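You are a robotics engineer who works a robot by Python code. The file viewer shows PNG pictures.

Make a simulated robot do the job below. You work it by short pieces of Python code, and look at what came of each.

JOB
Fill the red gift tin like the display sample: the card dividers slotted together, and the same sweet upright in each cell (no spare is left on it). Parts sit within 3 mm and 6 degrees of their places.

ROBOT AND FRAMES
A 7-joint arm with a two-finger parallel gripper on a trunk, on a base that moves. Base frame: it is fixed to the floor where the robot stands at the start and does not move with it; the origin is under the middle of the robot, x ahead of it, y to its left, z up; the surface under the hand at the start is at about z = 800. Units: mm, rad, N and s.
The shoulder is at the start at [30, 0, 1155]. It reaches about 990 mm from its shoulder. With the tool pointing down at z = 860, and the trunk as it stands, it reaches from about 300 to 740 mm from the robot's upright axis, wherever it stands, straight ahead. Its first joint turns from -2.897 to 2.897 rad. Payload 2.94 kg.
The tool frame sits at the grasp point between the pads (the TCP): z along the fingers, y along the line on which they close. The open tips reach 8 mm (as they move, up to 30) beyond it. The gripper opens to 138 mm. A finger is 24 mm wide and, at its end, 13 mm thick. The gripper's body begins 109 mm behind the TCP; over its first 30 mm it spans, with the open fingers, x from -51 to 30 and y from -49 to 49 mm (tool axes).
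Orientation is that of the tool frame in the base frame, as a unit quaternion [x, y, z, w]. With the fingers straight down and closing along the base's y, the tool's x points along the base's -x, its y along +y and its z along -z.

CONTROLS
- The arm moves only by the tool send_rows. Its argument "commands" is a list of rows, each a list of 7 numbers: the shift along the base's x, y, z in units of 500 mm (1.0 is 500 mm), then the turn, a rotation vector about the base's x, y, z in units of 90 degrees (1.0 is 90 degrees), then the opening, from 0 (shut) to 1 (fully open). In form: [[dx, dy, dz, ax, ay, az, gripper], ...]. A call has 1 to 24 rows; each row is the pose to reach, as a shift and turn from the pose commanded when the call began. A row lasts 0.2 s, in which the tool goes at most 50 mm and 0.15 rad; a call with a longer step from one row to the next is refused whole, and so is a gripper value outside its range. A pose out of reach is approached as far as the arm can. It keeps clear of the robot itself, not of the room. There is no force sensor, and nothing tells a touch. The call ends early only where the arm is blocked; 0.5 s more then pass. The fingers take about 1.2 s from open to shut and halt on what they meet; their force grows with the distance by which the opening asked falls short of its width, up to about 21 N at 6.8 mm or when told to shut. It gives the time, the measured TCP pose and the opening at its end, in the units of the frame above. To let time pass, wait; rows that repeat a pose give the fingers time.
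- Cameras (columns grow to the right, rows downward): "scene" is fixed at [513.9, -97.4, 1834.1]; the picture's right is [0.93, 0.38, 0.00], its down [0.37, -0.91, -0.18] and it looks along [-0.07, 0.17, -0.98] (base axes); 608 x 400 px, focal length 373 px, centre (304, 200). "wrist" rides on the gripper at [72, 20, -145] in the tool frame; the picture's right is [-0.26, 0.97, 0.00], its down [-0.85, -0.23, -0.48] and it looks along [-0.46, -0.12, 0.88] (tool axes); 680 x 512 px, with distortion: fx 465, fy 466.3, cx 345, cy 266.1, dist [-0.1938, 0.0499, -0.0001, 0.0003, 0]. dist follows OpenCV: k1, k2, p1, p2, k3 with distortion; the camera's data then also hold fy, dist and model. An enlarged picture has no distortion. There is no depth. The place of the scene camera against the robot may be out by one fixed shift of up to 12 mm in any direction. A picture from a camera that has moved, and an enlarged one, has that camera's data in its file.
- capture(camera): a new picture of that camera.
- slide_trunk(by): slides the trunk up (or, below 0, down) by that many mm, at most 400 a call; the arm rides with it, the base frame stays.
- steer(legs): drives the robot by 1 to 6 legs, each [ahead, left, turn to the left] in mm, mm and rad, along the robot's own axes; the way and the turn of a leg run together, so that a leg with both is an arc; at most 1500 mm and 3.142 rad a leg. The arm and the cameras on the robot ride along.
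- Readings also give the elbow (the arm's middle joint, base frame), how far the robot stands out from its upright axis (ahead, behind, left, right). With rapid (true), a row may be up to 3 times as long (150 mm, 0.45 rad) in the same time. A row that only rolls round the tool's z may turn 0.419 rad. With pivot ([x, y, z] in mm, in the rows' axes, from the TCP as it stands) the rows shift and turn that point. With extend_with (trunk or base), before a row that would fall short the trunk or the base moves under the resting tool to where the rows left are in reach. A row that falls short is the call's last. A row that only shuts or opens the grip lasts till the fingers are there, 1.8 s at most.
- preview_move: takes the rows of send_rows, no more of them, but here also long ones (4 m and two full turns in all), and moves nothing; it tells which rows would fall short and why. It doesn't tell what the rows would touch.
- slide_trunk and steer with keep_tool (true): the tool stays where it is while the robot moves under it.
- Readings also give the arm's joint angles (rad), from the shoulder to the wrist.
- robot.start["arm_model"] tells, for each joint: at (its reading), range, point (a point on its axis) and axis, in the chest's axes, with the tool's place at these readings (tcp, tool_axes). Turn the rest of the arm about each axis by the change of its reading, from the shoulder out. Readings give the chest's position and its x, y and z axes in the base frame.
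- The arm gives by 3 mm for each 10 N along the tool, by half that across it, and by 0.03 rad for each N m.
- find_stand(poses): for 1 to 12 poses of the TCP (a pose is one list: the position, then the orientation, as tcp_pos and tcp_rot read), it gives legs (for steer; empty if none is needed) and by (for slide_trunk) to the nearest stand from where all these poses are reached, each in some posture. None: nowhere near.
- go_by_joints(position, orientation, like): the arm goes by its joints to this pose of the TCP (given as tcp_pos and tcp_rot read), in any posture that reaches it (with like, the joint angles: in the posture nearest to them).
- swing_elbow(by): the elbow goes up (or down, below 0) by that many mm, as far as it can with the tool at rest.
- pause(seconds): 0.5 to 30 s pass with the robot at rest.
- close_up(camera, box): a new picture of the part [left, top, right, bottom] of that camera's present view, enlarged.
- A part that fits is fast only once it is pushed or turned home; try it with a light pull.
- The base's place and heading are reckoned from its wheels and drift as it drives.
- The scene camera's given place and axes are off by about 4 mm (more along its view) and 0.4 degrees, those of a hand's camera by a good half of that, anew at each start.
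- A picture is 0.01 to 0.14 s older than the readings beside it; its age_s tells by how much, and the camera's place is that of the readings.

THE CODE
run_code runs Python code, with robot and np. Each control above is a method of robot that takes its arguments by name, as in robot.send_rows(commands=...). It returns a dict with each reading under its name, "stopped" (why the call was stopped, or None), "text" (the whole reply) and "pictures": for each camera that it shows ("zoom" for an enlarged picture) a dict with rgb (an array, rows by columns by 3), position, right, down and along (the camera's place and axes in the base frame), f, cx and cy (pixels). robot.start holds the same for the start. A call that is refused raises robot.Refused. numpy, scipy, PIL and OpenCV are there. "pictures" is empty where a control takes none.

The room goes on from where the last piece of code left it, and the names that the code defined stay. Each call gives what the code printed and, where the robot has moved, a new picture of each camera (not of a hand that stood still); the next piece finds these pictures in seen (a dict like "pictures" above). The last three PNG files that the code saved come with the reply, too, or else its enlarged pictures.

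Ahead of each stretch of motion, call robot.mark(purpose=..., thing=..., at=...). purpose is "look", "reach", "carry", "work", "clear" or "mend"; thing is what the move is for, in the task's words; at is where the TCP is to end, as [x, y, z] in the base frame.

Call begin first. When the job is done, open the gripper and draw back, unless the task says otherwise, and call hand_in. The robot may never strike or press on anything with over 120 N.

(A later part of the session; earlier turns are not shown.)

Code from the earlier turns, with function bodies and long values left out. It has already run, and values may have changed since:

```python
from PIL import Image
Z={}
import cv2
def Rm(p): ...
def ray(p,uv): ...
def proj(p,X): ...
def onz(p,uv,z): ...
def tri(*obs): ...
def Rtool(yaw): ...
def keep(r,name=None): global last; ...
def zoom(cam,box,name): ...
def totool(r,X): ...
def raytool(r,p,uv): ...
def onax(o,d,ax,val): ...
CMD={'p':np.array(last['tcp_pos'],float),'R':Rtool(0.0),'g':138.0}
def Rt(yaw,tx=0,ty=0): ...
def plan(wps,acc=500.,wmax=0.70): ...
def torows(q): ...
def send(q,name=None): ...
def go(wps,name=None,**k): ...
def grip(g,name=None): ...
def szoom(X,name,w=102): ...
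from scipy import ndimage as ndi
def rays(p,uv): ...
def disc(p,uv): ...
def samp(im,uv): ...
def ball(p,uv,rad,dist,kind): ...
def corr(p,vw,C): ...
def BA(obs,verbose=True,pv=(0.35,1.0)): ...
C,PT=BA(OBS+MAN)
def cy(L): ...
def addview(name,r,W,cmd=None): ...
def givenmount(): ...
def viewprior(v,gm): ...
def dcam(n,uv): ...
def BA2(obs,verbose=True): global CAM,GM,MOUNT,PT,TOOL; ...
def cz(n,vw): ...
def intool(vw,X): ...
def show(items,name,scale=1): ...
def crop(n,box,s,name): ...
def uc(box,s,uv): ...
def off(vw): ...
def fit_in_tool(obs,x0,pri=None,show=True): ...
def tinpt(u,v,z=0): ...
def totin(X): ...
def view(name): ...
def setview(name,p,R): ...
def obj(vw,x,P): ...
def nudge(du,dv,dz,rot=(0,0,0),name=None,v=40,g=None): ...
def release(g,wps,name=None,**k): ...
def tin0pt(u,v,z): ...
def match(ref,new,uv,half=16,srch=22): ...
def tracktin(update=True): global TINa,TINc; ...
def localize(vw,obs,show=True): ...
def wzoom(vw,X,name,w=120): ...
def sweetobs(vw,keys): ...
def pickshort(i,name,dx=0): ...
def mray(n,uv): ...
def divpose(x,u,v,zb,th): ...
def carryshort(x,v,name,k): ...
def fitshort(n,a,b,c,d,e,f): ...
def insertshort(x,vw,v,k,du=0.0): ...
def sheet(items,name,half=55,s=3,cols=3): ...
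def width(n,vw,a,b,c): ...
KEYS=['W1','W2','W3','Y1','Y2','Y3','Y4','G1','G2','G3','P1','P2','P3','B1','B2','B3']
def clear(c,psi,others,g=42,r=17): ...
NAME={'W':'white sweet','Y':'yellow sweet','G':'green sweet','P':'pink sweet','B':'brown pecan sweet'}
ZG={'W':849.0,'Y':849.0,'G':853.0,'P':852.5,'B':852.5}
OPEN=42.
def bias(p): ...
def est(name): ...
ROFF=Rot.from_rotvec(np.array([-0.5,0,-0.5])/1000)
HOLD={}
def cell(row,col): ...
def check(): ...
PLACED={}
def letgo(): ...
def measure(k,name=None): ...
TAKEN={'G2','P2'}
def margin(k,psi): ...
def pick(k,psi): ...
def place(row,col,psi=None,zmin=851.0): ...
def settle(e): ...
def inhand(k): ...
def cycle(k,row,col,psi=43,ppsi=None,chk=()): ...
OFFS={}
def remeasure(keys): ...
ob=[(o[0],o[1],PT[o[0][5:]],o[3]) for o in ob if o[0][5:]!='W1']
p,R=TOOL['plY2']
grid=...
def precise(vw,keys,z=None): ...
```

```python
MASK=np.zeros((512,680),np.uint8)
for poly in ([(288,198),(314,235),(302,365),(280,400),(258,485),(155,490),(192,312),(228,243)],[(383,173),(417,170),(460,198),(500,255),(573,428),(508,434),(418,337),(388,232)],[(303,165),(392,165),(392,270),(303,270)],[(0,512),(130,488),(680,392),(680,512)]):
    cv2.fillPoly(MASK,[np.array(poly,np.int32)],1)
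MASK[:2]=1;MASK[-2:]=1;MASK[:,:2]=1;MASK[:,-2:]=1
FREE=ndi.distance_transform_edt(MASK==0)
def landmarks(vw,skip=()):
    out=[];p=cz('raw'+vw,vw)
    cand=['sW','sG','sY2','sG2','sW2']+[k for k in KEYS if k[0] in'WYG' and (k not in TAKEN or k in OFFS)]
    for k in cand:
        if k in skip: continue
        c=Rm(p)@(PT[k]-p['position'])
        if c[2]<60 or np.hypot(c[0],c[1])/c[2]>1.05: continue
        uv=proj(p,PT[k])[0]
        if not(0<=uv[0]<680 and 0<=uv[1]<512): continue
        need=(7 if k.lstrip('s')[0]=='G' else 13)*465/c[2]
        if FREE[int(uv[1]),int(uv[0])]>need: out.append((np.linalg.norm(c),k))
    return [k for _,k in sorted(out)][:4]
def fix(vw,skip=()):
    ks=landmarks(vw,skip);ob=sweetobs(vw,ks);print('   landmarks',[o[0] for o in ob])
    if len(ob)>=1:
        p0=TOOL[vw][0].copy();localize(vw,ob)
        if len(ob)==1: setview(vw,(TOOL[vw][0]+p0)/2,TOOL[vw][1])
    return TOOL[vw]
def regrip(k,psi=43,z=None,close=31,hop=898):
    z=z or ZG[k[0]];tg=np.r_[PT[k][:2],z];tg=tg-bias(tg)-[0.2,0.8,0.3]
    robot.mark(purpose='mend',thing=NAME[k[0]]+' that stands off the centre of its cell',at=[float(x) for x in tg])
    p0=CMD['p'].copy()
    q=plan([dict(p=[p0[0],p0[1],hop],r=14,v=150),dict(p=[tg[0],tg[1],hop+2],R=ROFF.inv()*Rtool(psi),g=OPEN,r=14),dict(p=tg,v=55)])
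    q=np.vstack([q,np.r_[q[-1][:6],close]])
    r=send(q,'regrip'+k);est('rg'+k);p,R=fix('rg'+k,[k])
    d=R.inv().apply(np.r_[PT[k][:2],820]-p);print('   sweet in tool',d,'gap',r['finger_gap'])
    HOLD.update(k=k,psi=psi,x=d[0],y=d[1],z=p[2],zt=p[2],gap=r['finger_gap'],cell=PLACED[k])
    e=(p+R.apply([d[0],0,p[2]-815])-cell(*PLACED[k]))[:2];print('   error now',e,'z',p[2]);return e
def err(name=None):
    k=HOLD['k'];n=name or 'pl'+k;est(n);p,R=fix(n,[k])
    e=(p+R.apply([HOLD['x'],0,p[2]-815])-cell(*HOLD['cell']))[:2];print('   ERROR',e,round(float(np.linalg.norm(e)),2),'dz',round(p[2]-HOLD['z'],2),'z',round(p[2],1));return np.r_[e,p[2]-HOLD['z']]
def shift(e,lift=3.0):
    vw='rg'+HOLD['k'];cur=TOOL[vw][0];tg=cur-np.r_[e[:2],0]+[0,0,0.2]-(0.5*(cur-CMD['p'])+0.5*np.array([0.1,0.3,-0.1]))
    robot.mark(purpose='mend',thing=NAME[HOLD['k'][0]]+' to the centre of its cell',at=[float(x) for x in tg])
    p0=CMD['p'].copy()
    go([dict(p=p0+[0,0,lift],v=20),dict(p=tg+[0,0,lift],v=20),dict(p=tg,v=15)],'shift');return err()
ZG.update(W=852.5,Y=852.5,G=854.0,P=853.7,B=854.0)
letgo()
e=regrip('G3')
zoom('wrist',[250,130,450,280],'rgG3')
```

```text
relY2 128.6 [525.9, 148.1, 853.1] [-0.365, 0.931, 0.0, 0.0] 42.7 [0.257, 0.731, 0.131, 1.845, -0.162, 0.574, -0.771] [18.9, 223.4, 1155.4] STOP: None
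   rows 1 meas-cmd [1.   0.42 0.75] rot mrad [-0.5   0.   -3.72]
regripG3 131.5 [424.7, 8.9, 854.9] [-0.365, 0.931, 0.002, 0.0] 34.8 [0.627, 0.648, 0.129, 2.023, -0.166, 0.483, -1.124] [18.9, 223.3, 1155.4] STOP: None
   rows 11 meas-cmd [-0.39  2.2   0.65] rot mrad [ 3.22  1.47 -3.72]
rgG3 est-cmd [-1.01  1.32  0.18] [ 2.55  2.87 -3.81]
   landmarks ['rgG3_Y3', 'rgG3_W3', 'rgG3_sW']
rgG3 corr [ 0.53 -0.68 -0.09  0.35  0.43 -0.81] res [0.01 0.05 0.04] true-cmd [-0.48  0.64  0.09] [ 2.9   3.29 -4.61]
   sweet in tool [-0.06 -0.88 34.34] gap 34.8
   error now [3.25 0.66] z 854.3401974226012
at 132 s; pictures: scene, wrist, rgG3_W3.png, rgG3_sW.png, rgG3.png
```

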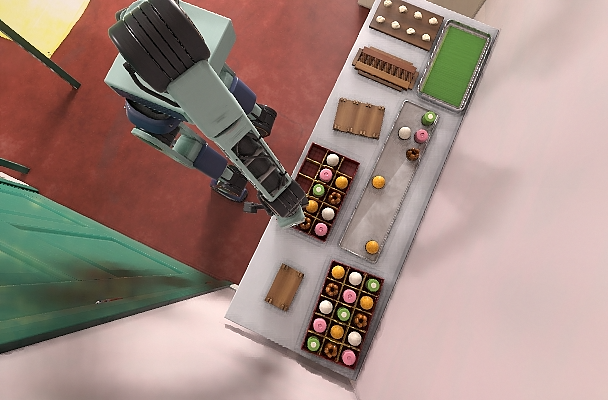

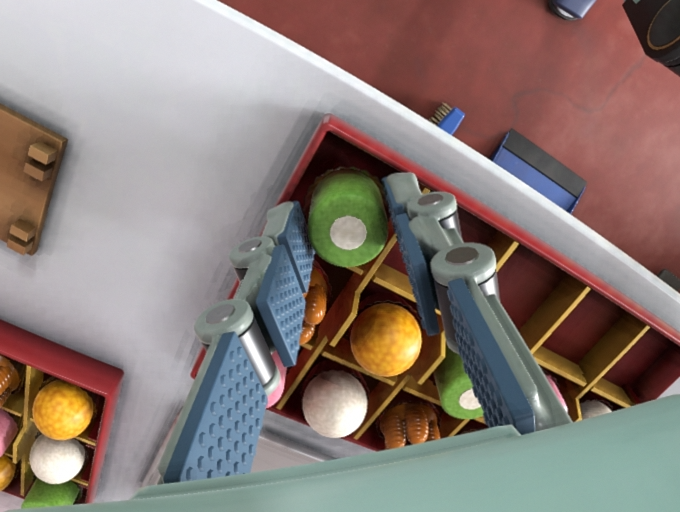

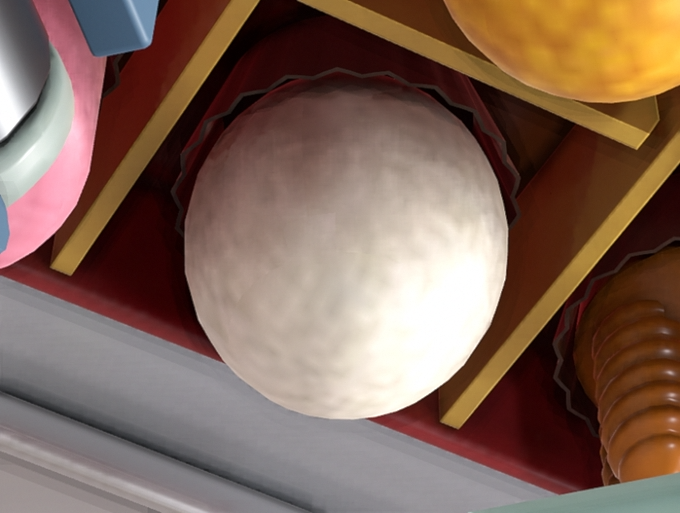

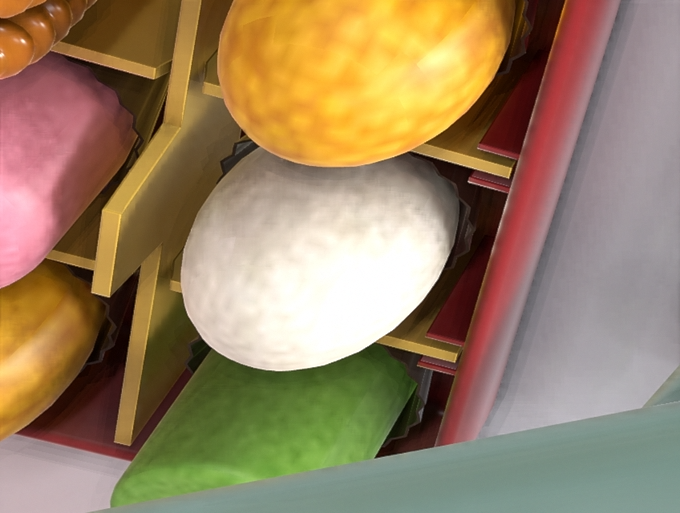

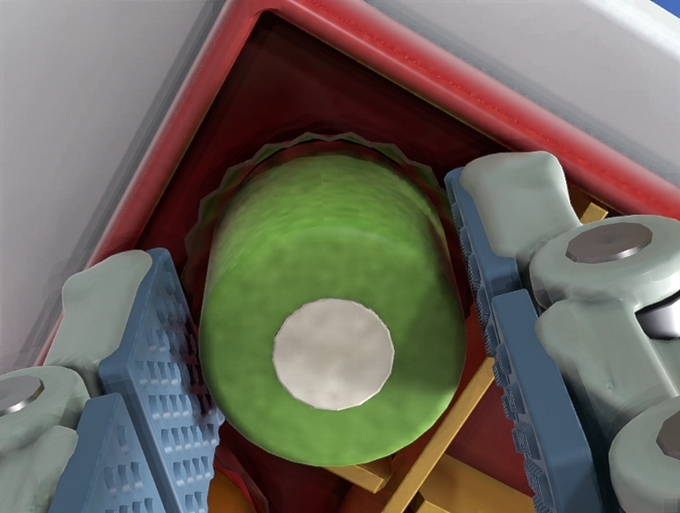

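```python
remeasure(['Y2','W1'])
e=shift(e)
```

```text
Y2 (1, 2) off [1.01 0.1 ] = 1.02
   W1 (0, 1) off [0.47 0.86] = 0.98
shift 132.4 [423.1, 8.0, 856.3] [-0.365, 0.931, 0.002, 0.0] 34.8 [0.63, 0.646, 0.129, 2.028, -0.168, 0.482, -1.126] [19.9, 221.6, 1154.9] STOP: None
   rows 3 meas-cmd [1.55 1.78 1.75] rot mrad [ 3.22  1.47 -3.72]
plG3 est-cmd [0.54 1.11 1.44] [ 2.99  1.41 -4.  ]
   landmarks ['plG3_Y3', 'plG3_W3', 'plG3_sW']
plG3 corr [ 0.36 -0.22 -1.37  0.8   1.73 -0.52] res [0.05 0.03 0.09] true-cmd [0.9  0.89 0.07] [ 3.78  3.14 -4.53]
   ERROR [1.1  0.46] 1.19 dz 0.28 z 854.6
at 132 s; pictures: scene, wrist, plG3_Y3.png, plG3_W3.png, plG3_sW.png
```

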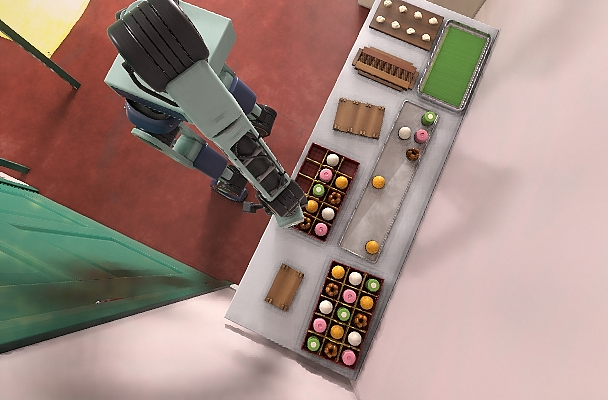

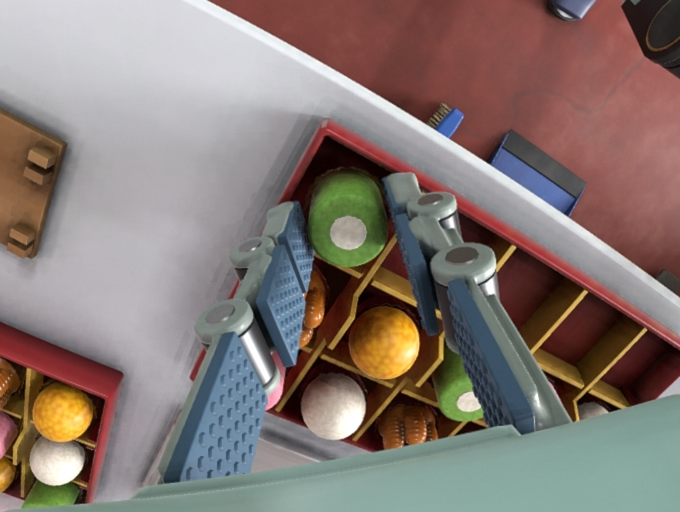

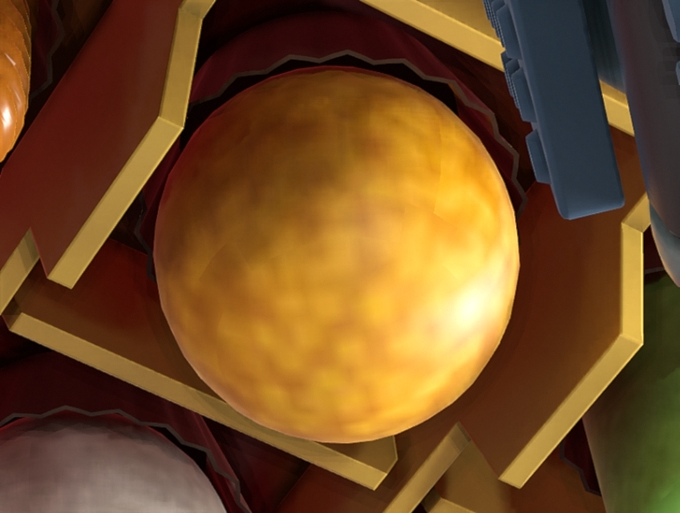

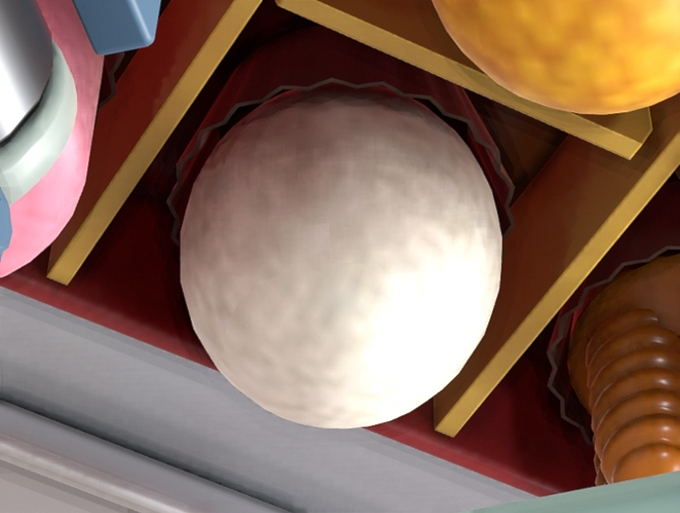

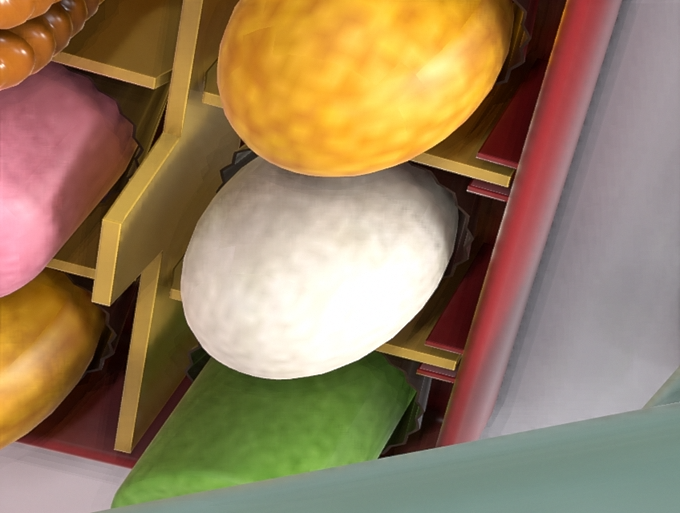

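```python
OFFS.pop('G3')
letgo()
e=regrip('B3',psi=36,z=864.2,close=25.5,hop=892)
zoom('wrist',[250,130,450,280],'rgB3')
```

```text
relG3 133.2 [423.0, 8.0, 856.4] [-0.365, 0.931, 0.002, 0.0] 42.3 [0.63, 0.644, 0.129, 2.028, -0.168, 0.482, -1.126] [19.7, 221.6, 1154.9] STOP: None
   rows 1 meas-cmd [1.45 1.78 1.85] rot mrad [ 3.22  1.47 -3.72]
regripB3 135.3 [474.7, 6.4, 865.7] [-0.311, 0.951, 0.001, 0.0] 27.4 [0.539, 0.693, 0.087, 1.864, -0.099, 0.59, -1.023] [19.4, 221.8, 1154.8] STOP: None
   rows 7 meas-cmd [1.1  1.62 1.25] rot mrad [1.4  0.62 3.3 ]
rgB3 est-cmd [0.67 1.28 1.78] [ 0.99 -0.33  3.16]
   landmarks ['rgB3_G2', 'rgB3_sW', 'rgB3_sY2']
rgB3 corr [ 0.09 -0.32 -0.53  0.14  0.47 -1.13] res [0.06 0.17 0.1 ] true-cmd [0.76 0.96 1.26] [1.14 0.13 2.03]
   sweet in tool [ 1.09 -0.3  45.71] gap 27.4
   error now [3.79 0.28] z 865.708206117142
at 135 s; pictures: scene, wrist, rgB3_sW.png, rgB3_sY2.png, rgB3.png
```

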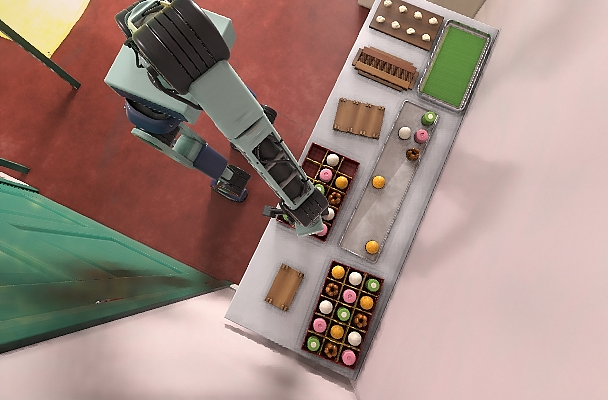

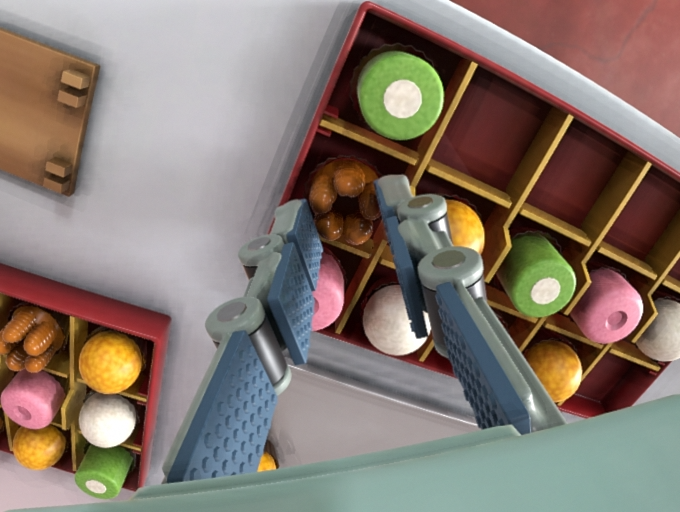

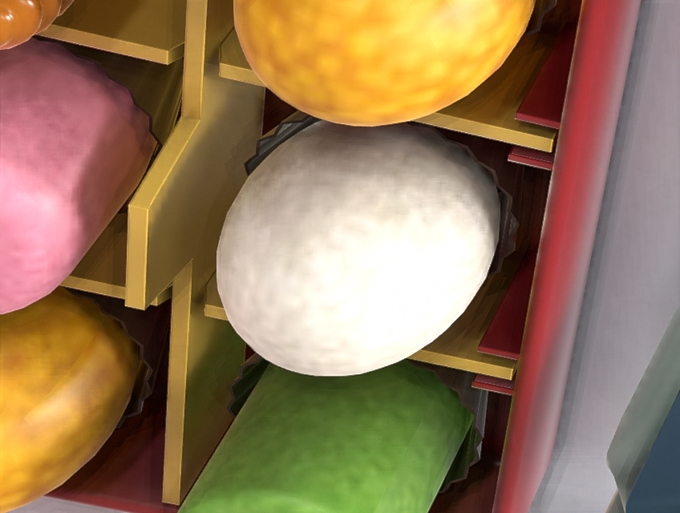

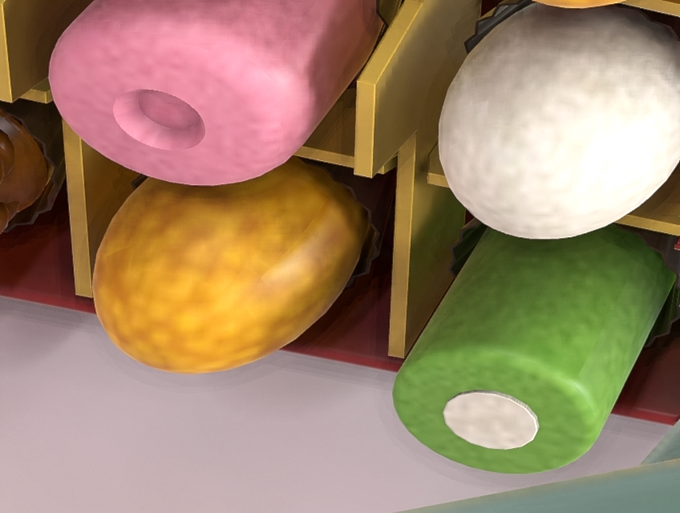

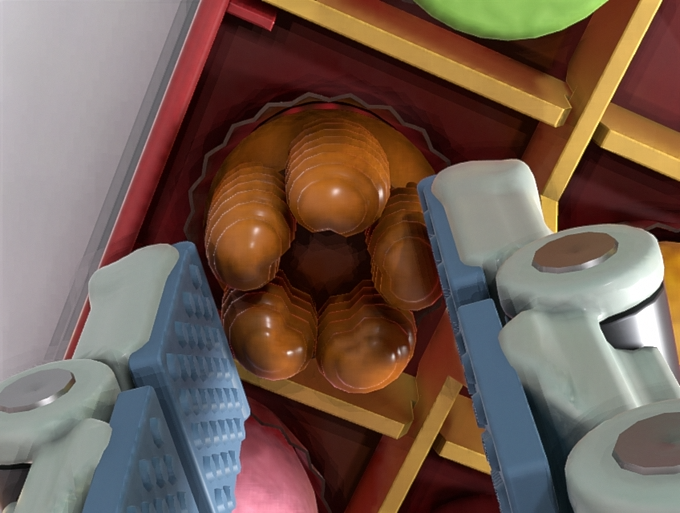

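```python
e=shift(e,lift=2.0)
zoom('wrist',[250,130,450,280],'plB3')
```

```text
shift 136.2 [470.0, 5.3, 867.7] [-0.311, 0.951, 0.0, 0.0] 25.6 [0.545, 0.684, 0.087, 1.878, -0.099, 0.585, -1.026] [19.5, 221.8, 1154.8] STOP: None
   rows 3 meas-cmd [-0.15  0.48  2.37] rot mrad [-0.5 -0.   3.3]
plB3 est-cmd [-0.36  0.46  2.56] [-1.33 -1.22  2.08]
   landmarks ['plB3_G2', 'plB3_sW', 'plB3_sY2']
plB3 corr [ 0.92  0.44 -0.98  0.86  1.12 -0.5 ] res [0.09 0.12 0.05] true-cmd [0.56 0.9  1.57] [-0.47 -0.11  1.58]
   ERROR [0.14 0.19] 0.24 dz 1.19 z 866.9
at 136 s; pictures: scene, wrist, plB3_sW.png, plB3_sY2.png, plB3.png
```

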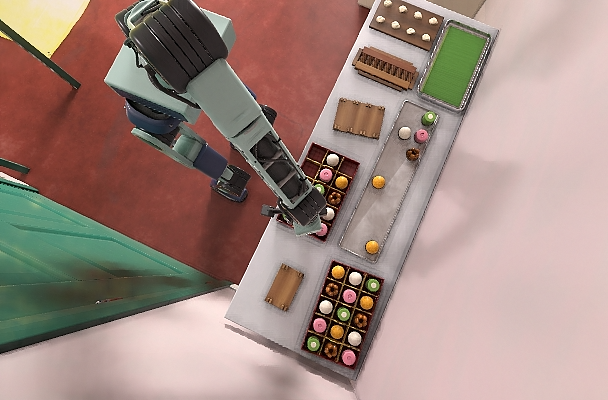

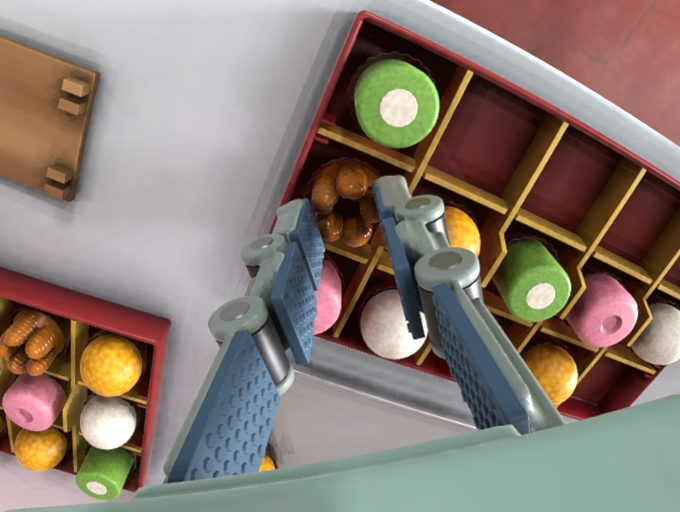

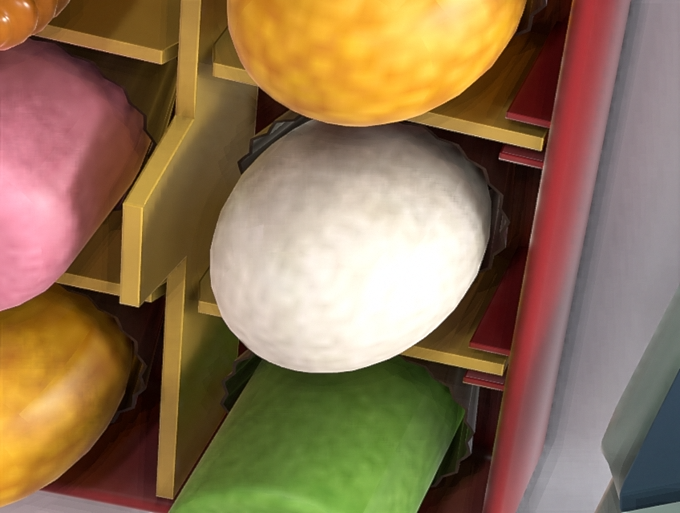

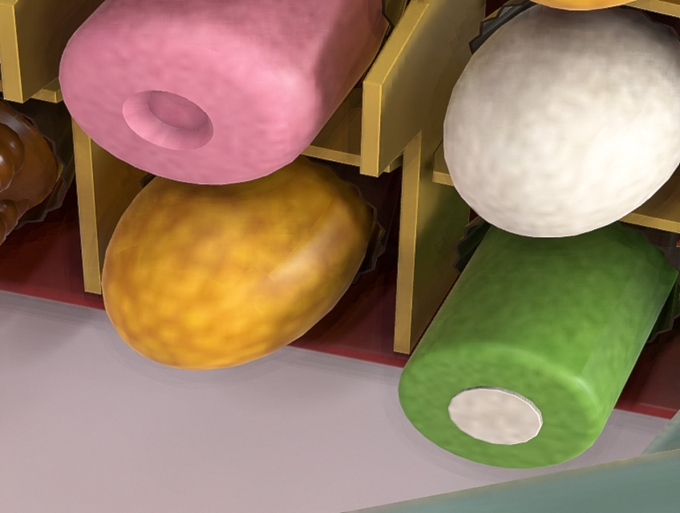

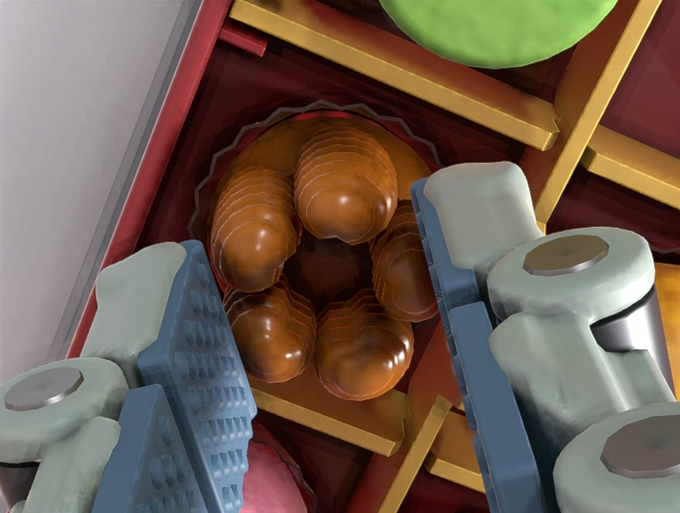

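```python
pb=[(333,197),(408,272),(368,347),(270,340),(252,245)];pa=[(346,205),(413,284),(366,357),(271,344),(259,250)]
A=np.array([onz(cz('rgB3','rgB3'),u,834.6) for u in pb]);B=np.array([onz(cz('plB3','plB3'),u,834.6) for u in pa])
print('before',totin(A.mean(0))-totin(cell(4,1)),'after',totin(B.mean(0))-totin(cell(4,1)))
print(np.degrees(np.arctan2(*(A-A.mean(0))[:,[1,0]].T)),np.degrees(np.arctan2(*(B-B.mean(0))[:,[1,0]].T)))
def ring(c,r,z): return np.array([np.r_[c[:2],z]+[r*np.cos(t),r*np.sin(t),0] for t in np.linspace(0,2*np.pi,60)])
show([(cz('plB3','plB3'),[ring(cell(4,1),18.5,814)]),(cz('rgB3','rgB3'),[ring(PT['B3'],18.5,814)])],'a')
```

```text
before [  2.65  -0.36 834.6 ] after [  0.16   0.57 834.6 ]
[-163.39  117.59   51.58  -21.11  -96.81] [-168.51  114.48   46.59  -24.78  -99.38]
at 136 s; pictures: a.png
```

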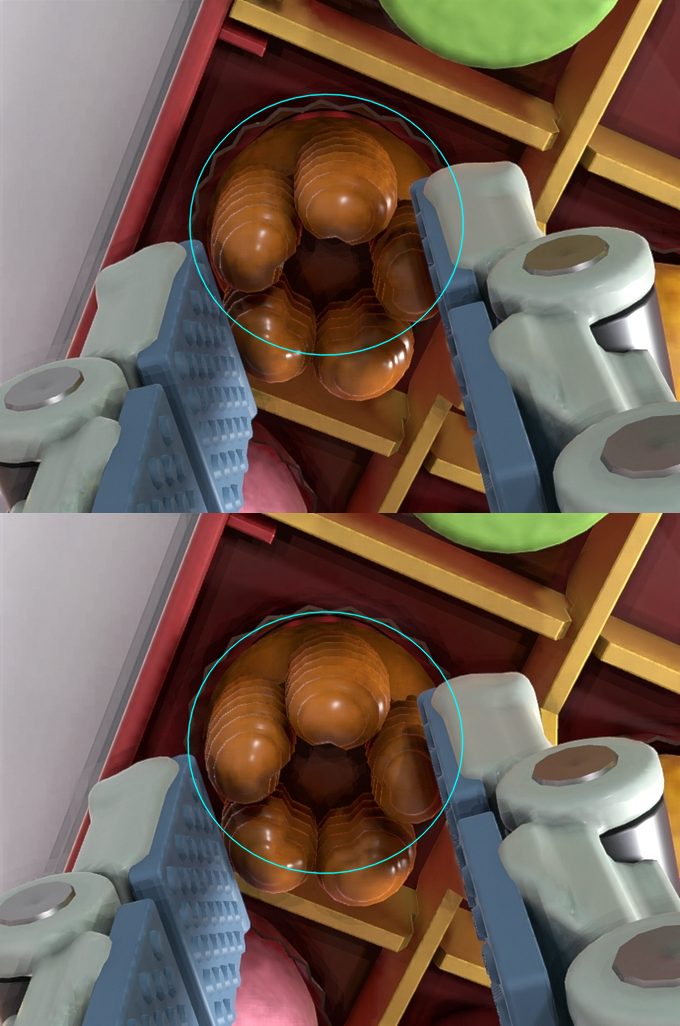

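```python
OFFS.pop('B3')
letgo()
e=regrip('P3')
remeasure(['G3'])
if 33<HOLD['gap']<37: e=shift(e)
```

```text
relB3 136.8 [470.1, 6.7, 865.2] [-0.31, 0.951, 0.0, 0.0] 41.5 [0.545, 0.688, 0.087, 1.878, -0.099, 0.581, -1.025] [19.7, 221.7, 1154.7] STOP: None
   rows 1 meas-cmd [-0.05  1.88 -0.13] rot mrad [-0.5 -0.   1.4]
regripP3 139.3 [521.0, 3.8, 853.5] [-0.368, 0.93, 0.001, 0.001] 35.3 [0.52, 0.796, 0.115, 1.7, -0.134, 0.654, -1.086] [19.7, 221.6, 1154.7] STOP: None
   rows 8 meas-cmd [ 0.56  0.52 -0.45] rot mrad [ 2.09 -1.13  2.59]
rgP3 est-cmd [-0.17  0.27 -0.15] [ 0.86 -1.63  1.49]
   landmarks ['rgP3_Y3', 'rgP3_G2', 'rgP3_Y2', 'rgP3_sW']
rgP3 corr [ 0.03 -0.02 -0.63 -0.58  0.41 -0.65] res [0.08 0.1  0.08 0.01] true-cmd [-0.15  0.25 -0.79] [ 0.27 -1.22  0.84]
   sweet in tool [-0.03 -0.2  33.16] gap 35.3
   error now [2.26 0.66] z 853.1621072414808
   G3 (4, 0) off [1.26 0.48] = 1.35
shift 140.2 [517.8, 4.3, 854.4] [-0.368, 0.93, 0.001, 0.001] 35.3 [0.522, 0.791, 0.115, 1.71, -0.134, 0.648, -1.087] [19.7, 221.7, 1154.8] STOP: None
   rows 3 meas-cmd [-0.26  1.7   0.59] rot mrad [ 2.09 -1.13  2.59]
plP3 est-cmd [-0.91  1.36  0.12] [ 2.19 -2.09  1.04]
   landmarks ['plP3_Y3', 'plP3_G2', 'plP3_Y2', 'plP3_sW']
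plP3 corr [ 0.24 -0.37 -0.84 -1.22  0.27 -0.48] res [0.07 0.12 0.13 0.02] true-cmd [-0.67  0.99 -0.72] [ 0.97 -1.82  0.57]
   ERROR [-0.62  0.74] 0.97 dz -0.08 z 853.1
at 140 s; pictures: scene, wrist, plP3_G2.png, plP3_Y2.png, plP3_sW.png
```

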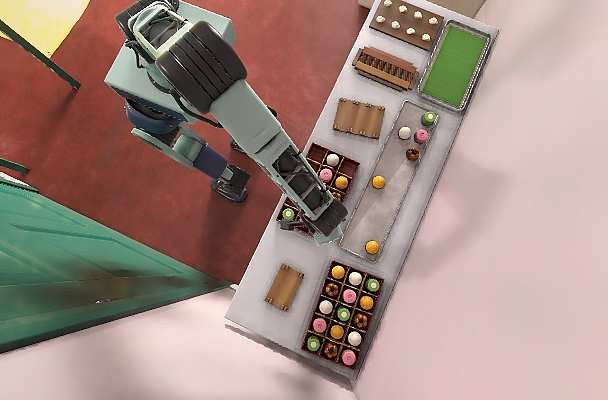

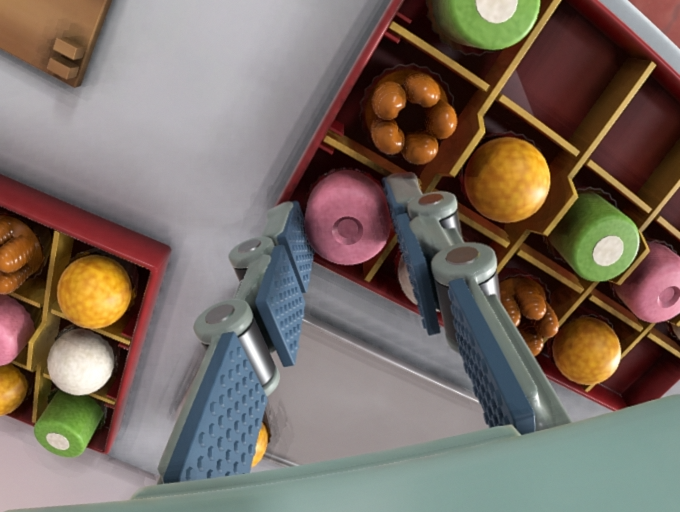

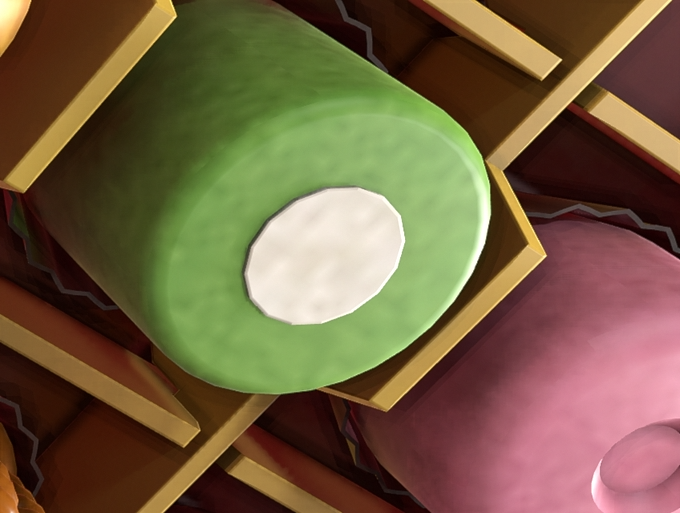

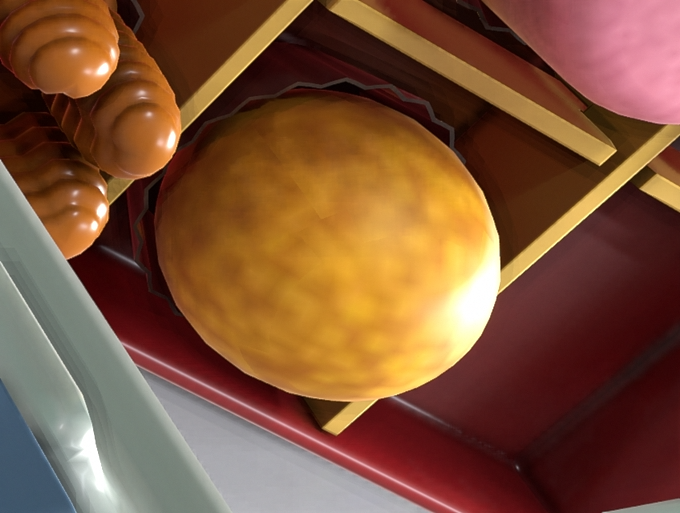

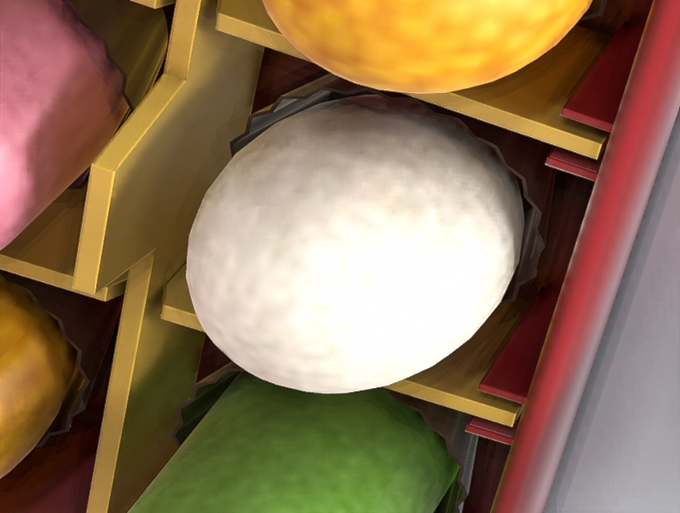

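```python
OFFS.pop('P3')
letgo()
e=regrip('W3',z=852.8)
if 33<HOLD['gap']<37: e=shift(e)
```

```text
relP3 140.8 [518.1, 3.9, 854.4] [-0.368, 0.93, 0.001, 0.001] 42.3 [0.524, 0.792, 0.115, 1.707, -0.134, 0.649, -1.087] [19.7, 221.7, 1154.7] STOP: None
   rows 1 meas-cmd [0.04 1.3  0.59] rot mrad [ 2.09 -1.13  2.59]
regripW3 143.3 [522.6, 51.1, 853.3] [-0.368, 0.93, 0.001, 0.001] 34.0 [0.436, 0.766, 0.115, 1.766, -0.138, 0.616, -0.993] [19.7, 221.6, 1154.7] STOP: None
   rows 8 meas-cmd [0.13 0.16 0.25] rot mrad [ 2.09 -1.13  2.59]
rgW3 est-cmd [-0.99 -0.69  0.58] [ 1.5  -1.78  1.61]
   landmarks ['rgW3_G2', 'rgW3_Y3']
rgW3 corr [-0.06  0.4  -0.44  0.04  0.07 -0.49] res [0.12 0.14] true-cmd [-1.05 -0.29  0.14] [ 1.53 -1.7   1.12]
   sweet in tool [-1.02 -0.44 33.19] gap 34.0
   error now [2.16 0.14] z 853.1916009262401
shift 144.2 [519.9, 51.6, 853.5] [-0.368, 0.93, 0.001, 0.001] 34.0 [0.438, 0.761, 0.117, 1.775, -0.138, 0.614, -0.995] [19.8, 221.6, 1154.7] STOP: None
   rows 3 meas-cmd [0.17 1.09 0.13] rot mrad [ 2.09 -1.13  2.59]
plW3 est-cmd [-0.57  0.52  0.67] [ 1.3  -1.29  1.66]
   landmarks ['plW3_G2', 'plW3_Y3']
plW3 corr [ 0.22 -0.35 -0.44 -0.04  0.07 -0.42] res [0.12 0.1 ] true-cmd [-0.35  0.17  0.23] [ 1.25 -1.22  1.25]
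   ERROR [0.1  0.16] 0.19 dz 0.41 z 853.6
at 144 s; pictures: scene, wrist, rgW3_Y3.png, plW3_G2.png, plW3_Y3.png
```

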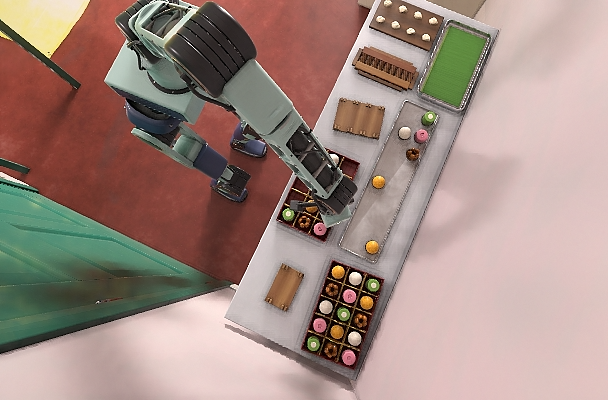

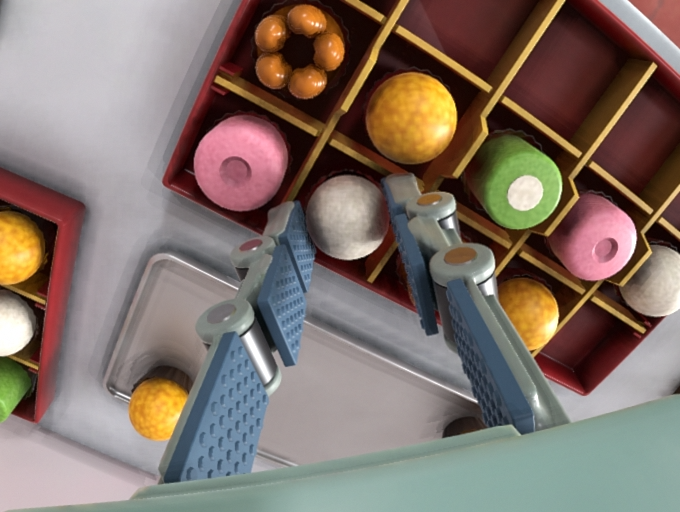

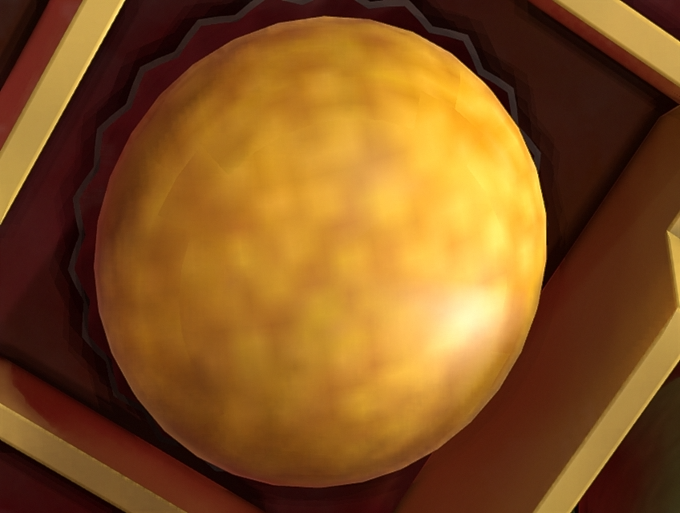

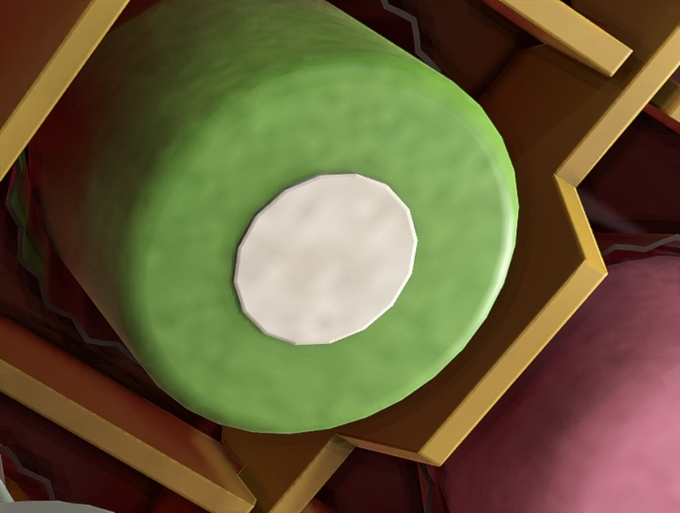

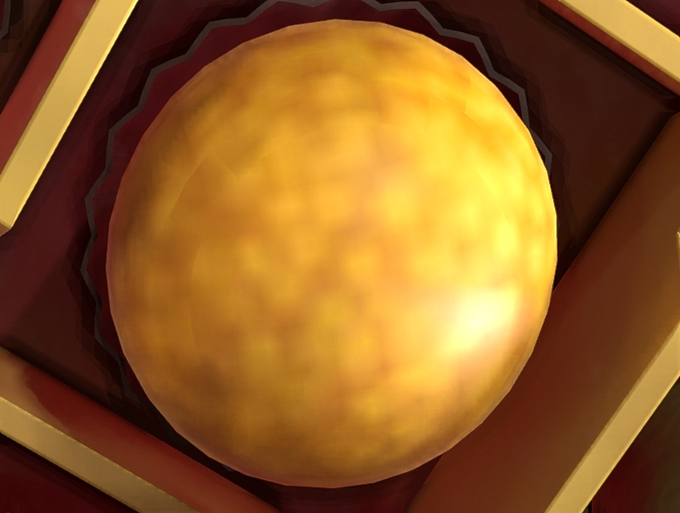

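```python
OFFS.pop('W3')
PLOFF=np.array([0.0,0.7,0.4])
def place(row,col,psi=None,zmin=853.0):
    k=HOLD['k'];psi=HOLD['psi'] if psi is None else psi;R=Rtool(psi)
    tg=cell(row,col)-R.apply([HOLD['x'],0,0]);tg[2]=max(HOLD['z']-0.2,zmin);HOLD['zt']=HOLD['z'];HOLD['cell']=(row,col)
    tg=tg-bias(tg)-PLOFF
    robot.mark(purpose='carry',thing=NAME[k[0]],at=[float(x) for x in tg])
    p0=CMD['p'].copy()
    go([dict(p=[p0[0],p0[1],914],r=20,v=150),dict(p=[tg[0],tg[1],916],R=ROFF.inv()*R,r=20),dict(p=tg+[0,0,6],v=80),dict(p=tg,v=30)],'place'+k)
    return err()
letgo();pick('P1',43);inhand('P1')
tracktin();remeasure(['G3','B3','P3','Y3','W3','G2','B2','Y2','P2'])
Image.fromarray(Z['pkP1']['rgb']).save('a.png');Image.fromarray(cv2.resize(Z['mY3']['rgb'],None,fx=2,fy=2,interpolation=cv2.INTER_CUBIC)).save('b.png')
```

```text
relW3 144.8 [520.0, 51.5, 853.5] [-0.368, 0.93, 0.001, 0.001] 42.3 [0.438, 0.761, 0.117, 1.773, -0.138, 0.614, -0.995] [19.7, 221.6, 1154.7] STOP: None
   rows 1 meas-cmd [0.27 0.99 0.13] rot mrad [ 2.09 -1.13  2.59]
   opening 50.0 margin 7.0
pickP1 148.3 [688.5, 358.6, 853.7] [-0.368, 0.93, 0.0, 0.0] 34.3 [-0.148, 1.117, 0.127, 1.019, -0.136, 1.012, -0.476] [19.7, 221.6, 1154.7] STOP: None
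   rows 14 meas-cmd [ 1.98  0.41 -0.25] rot mrad [-0.5  -0.    2.59]
pkP1 est-cmd [ 1.27  0.08 -0.61] [ 0.1  -0.7   0.62]
   sweet in tool [ 0.69  1.75 32.79] gap 34.3
-73 -121.5 [-4.18  0.13] 0.993
73 -121.5 [-4.03  0.24] 0.988
-73 121.5 [-4.08  0.28] 0.987
73 121.5 [-4.19  0.13] 0.99
tin [473.61 101.66 820.  ] -2.3412399478887336
   G3 (4, 0) off [1.34 0.38] = 1.4
   score 0.58
   B3 (4, 1) off [1.39 1.47] = 2.03
   score 0.91
   P3 (4, 2) off [-0.21  0.87] = 0.89
   Y3 (3, 1) off [1.53 0.55] = 1.63
   W3 (3, 2) off [ 0.22 -0.14] = 0.26
   G2 (2, 1) off [ 0.21 -0.29] = 0.36
   score 0.72
   B2 (2, 2) off [1.97 0.11] = 1.98
   Y2 (1, 2) off [1.01 0.06] = 1.01
   score 0.9
   P2 (1, 1) off [ 1.17 -0.25] = 1.2
at 148 s; pictures: scene, wrist, mP2.png, a.png, b.png
```

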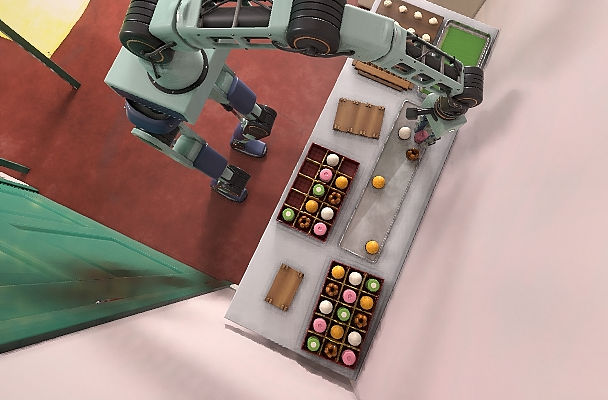

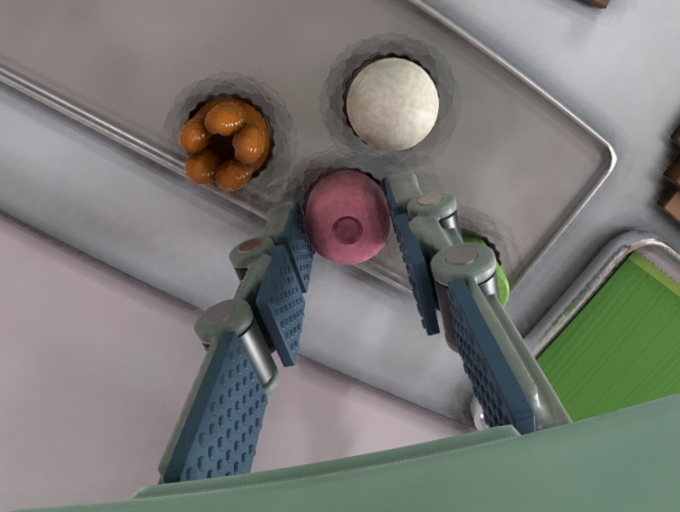

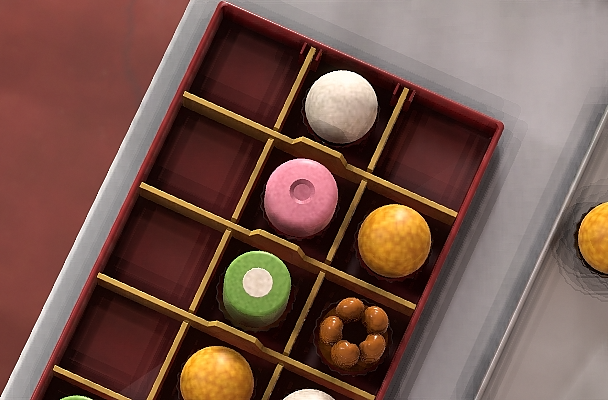

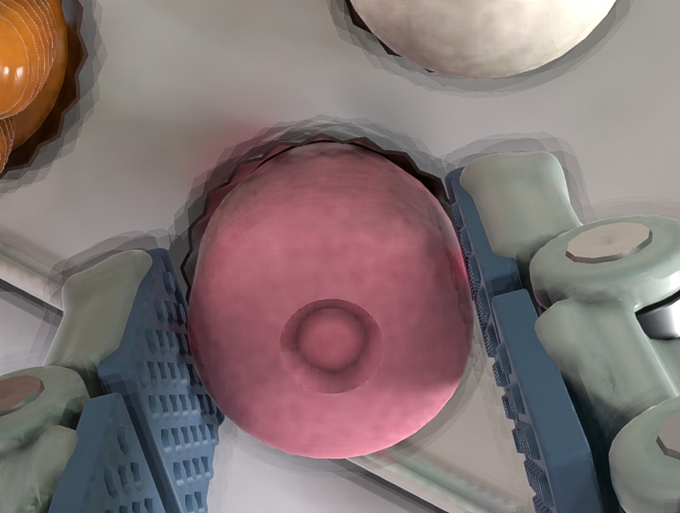

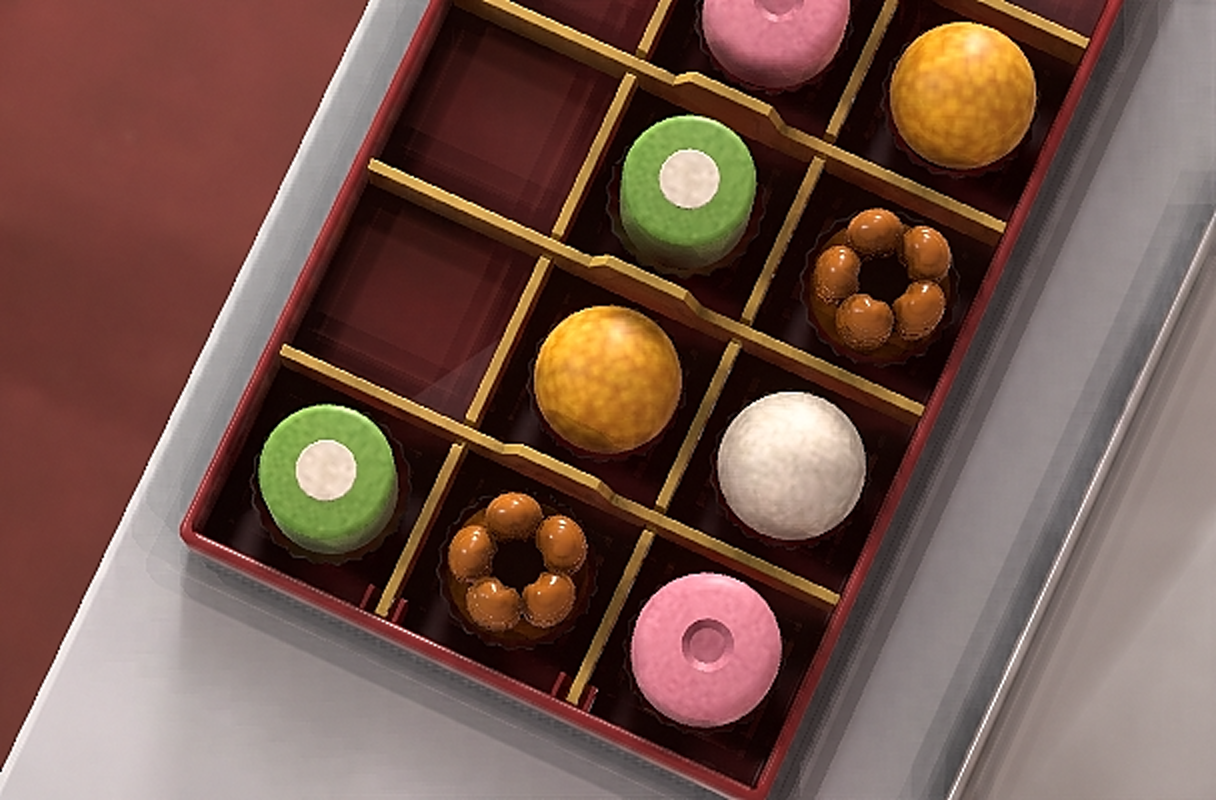

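```python
d=onax(*mray('pkP1',(331.5,346)),2,TOOL['pkP1'][0][2]-836.2);print(d);HOLD['x']=0.5*HOLD['x']+0.5*d[0]
def settle(e):
    lat=np.linalg.norm(e[:2])
    if lat>1.9:
        go([dict(p=CMD['p']-np.r_[e[:2]*0.85,0]+[0,0,0.3],v=20)],'nudge');e=err()
    return e
e=settle(place(3,0))
```

```text
[ 0.17 -0.   16.59]
placeP1 151.8 [424.4, 57.9, 853.1] [-0.367, 0.93, 0.0, 0.0] 34.3 [0.501, 0.613, 0.101, 2.105, -0.138, 0.429, -1.045] [19.7, 221.7, 1154.8] STOP: None
   rows 15 meas-cmd [ 0.72  2.38 -0.05] rot mrad [-0.5  -0.    0.73]
plP1 est-cmd [0.83 1.95 0.41] [ 0.06 -1.71  0.52]
   landmarks ['plP1_G3', 'plP1_G2']
plP1 corr [-0.15 -0.53 -0.35 -0.02  0.04 -0.32] res [0.02 0.04] true-cmd [0.68 1.42 0.05] [ 0.04 -1.66  0.2 ]
   ERROR [0.89 1.39] 1.65 dz 0.41 z 853.2
at 152 s; pictures: scene, wrist, plP1_G3.png, plP1_G2.png
```

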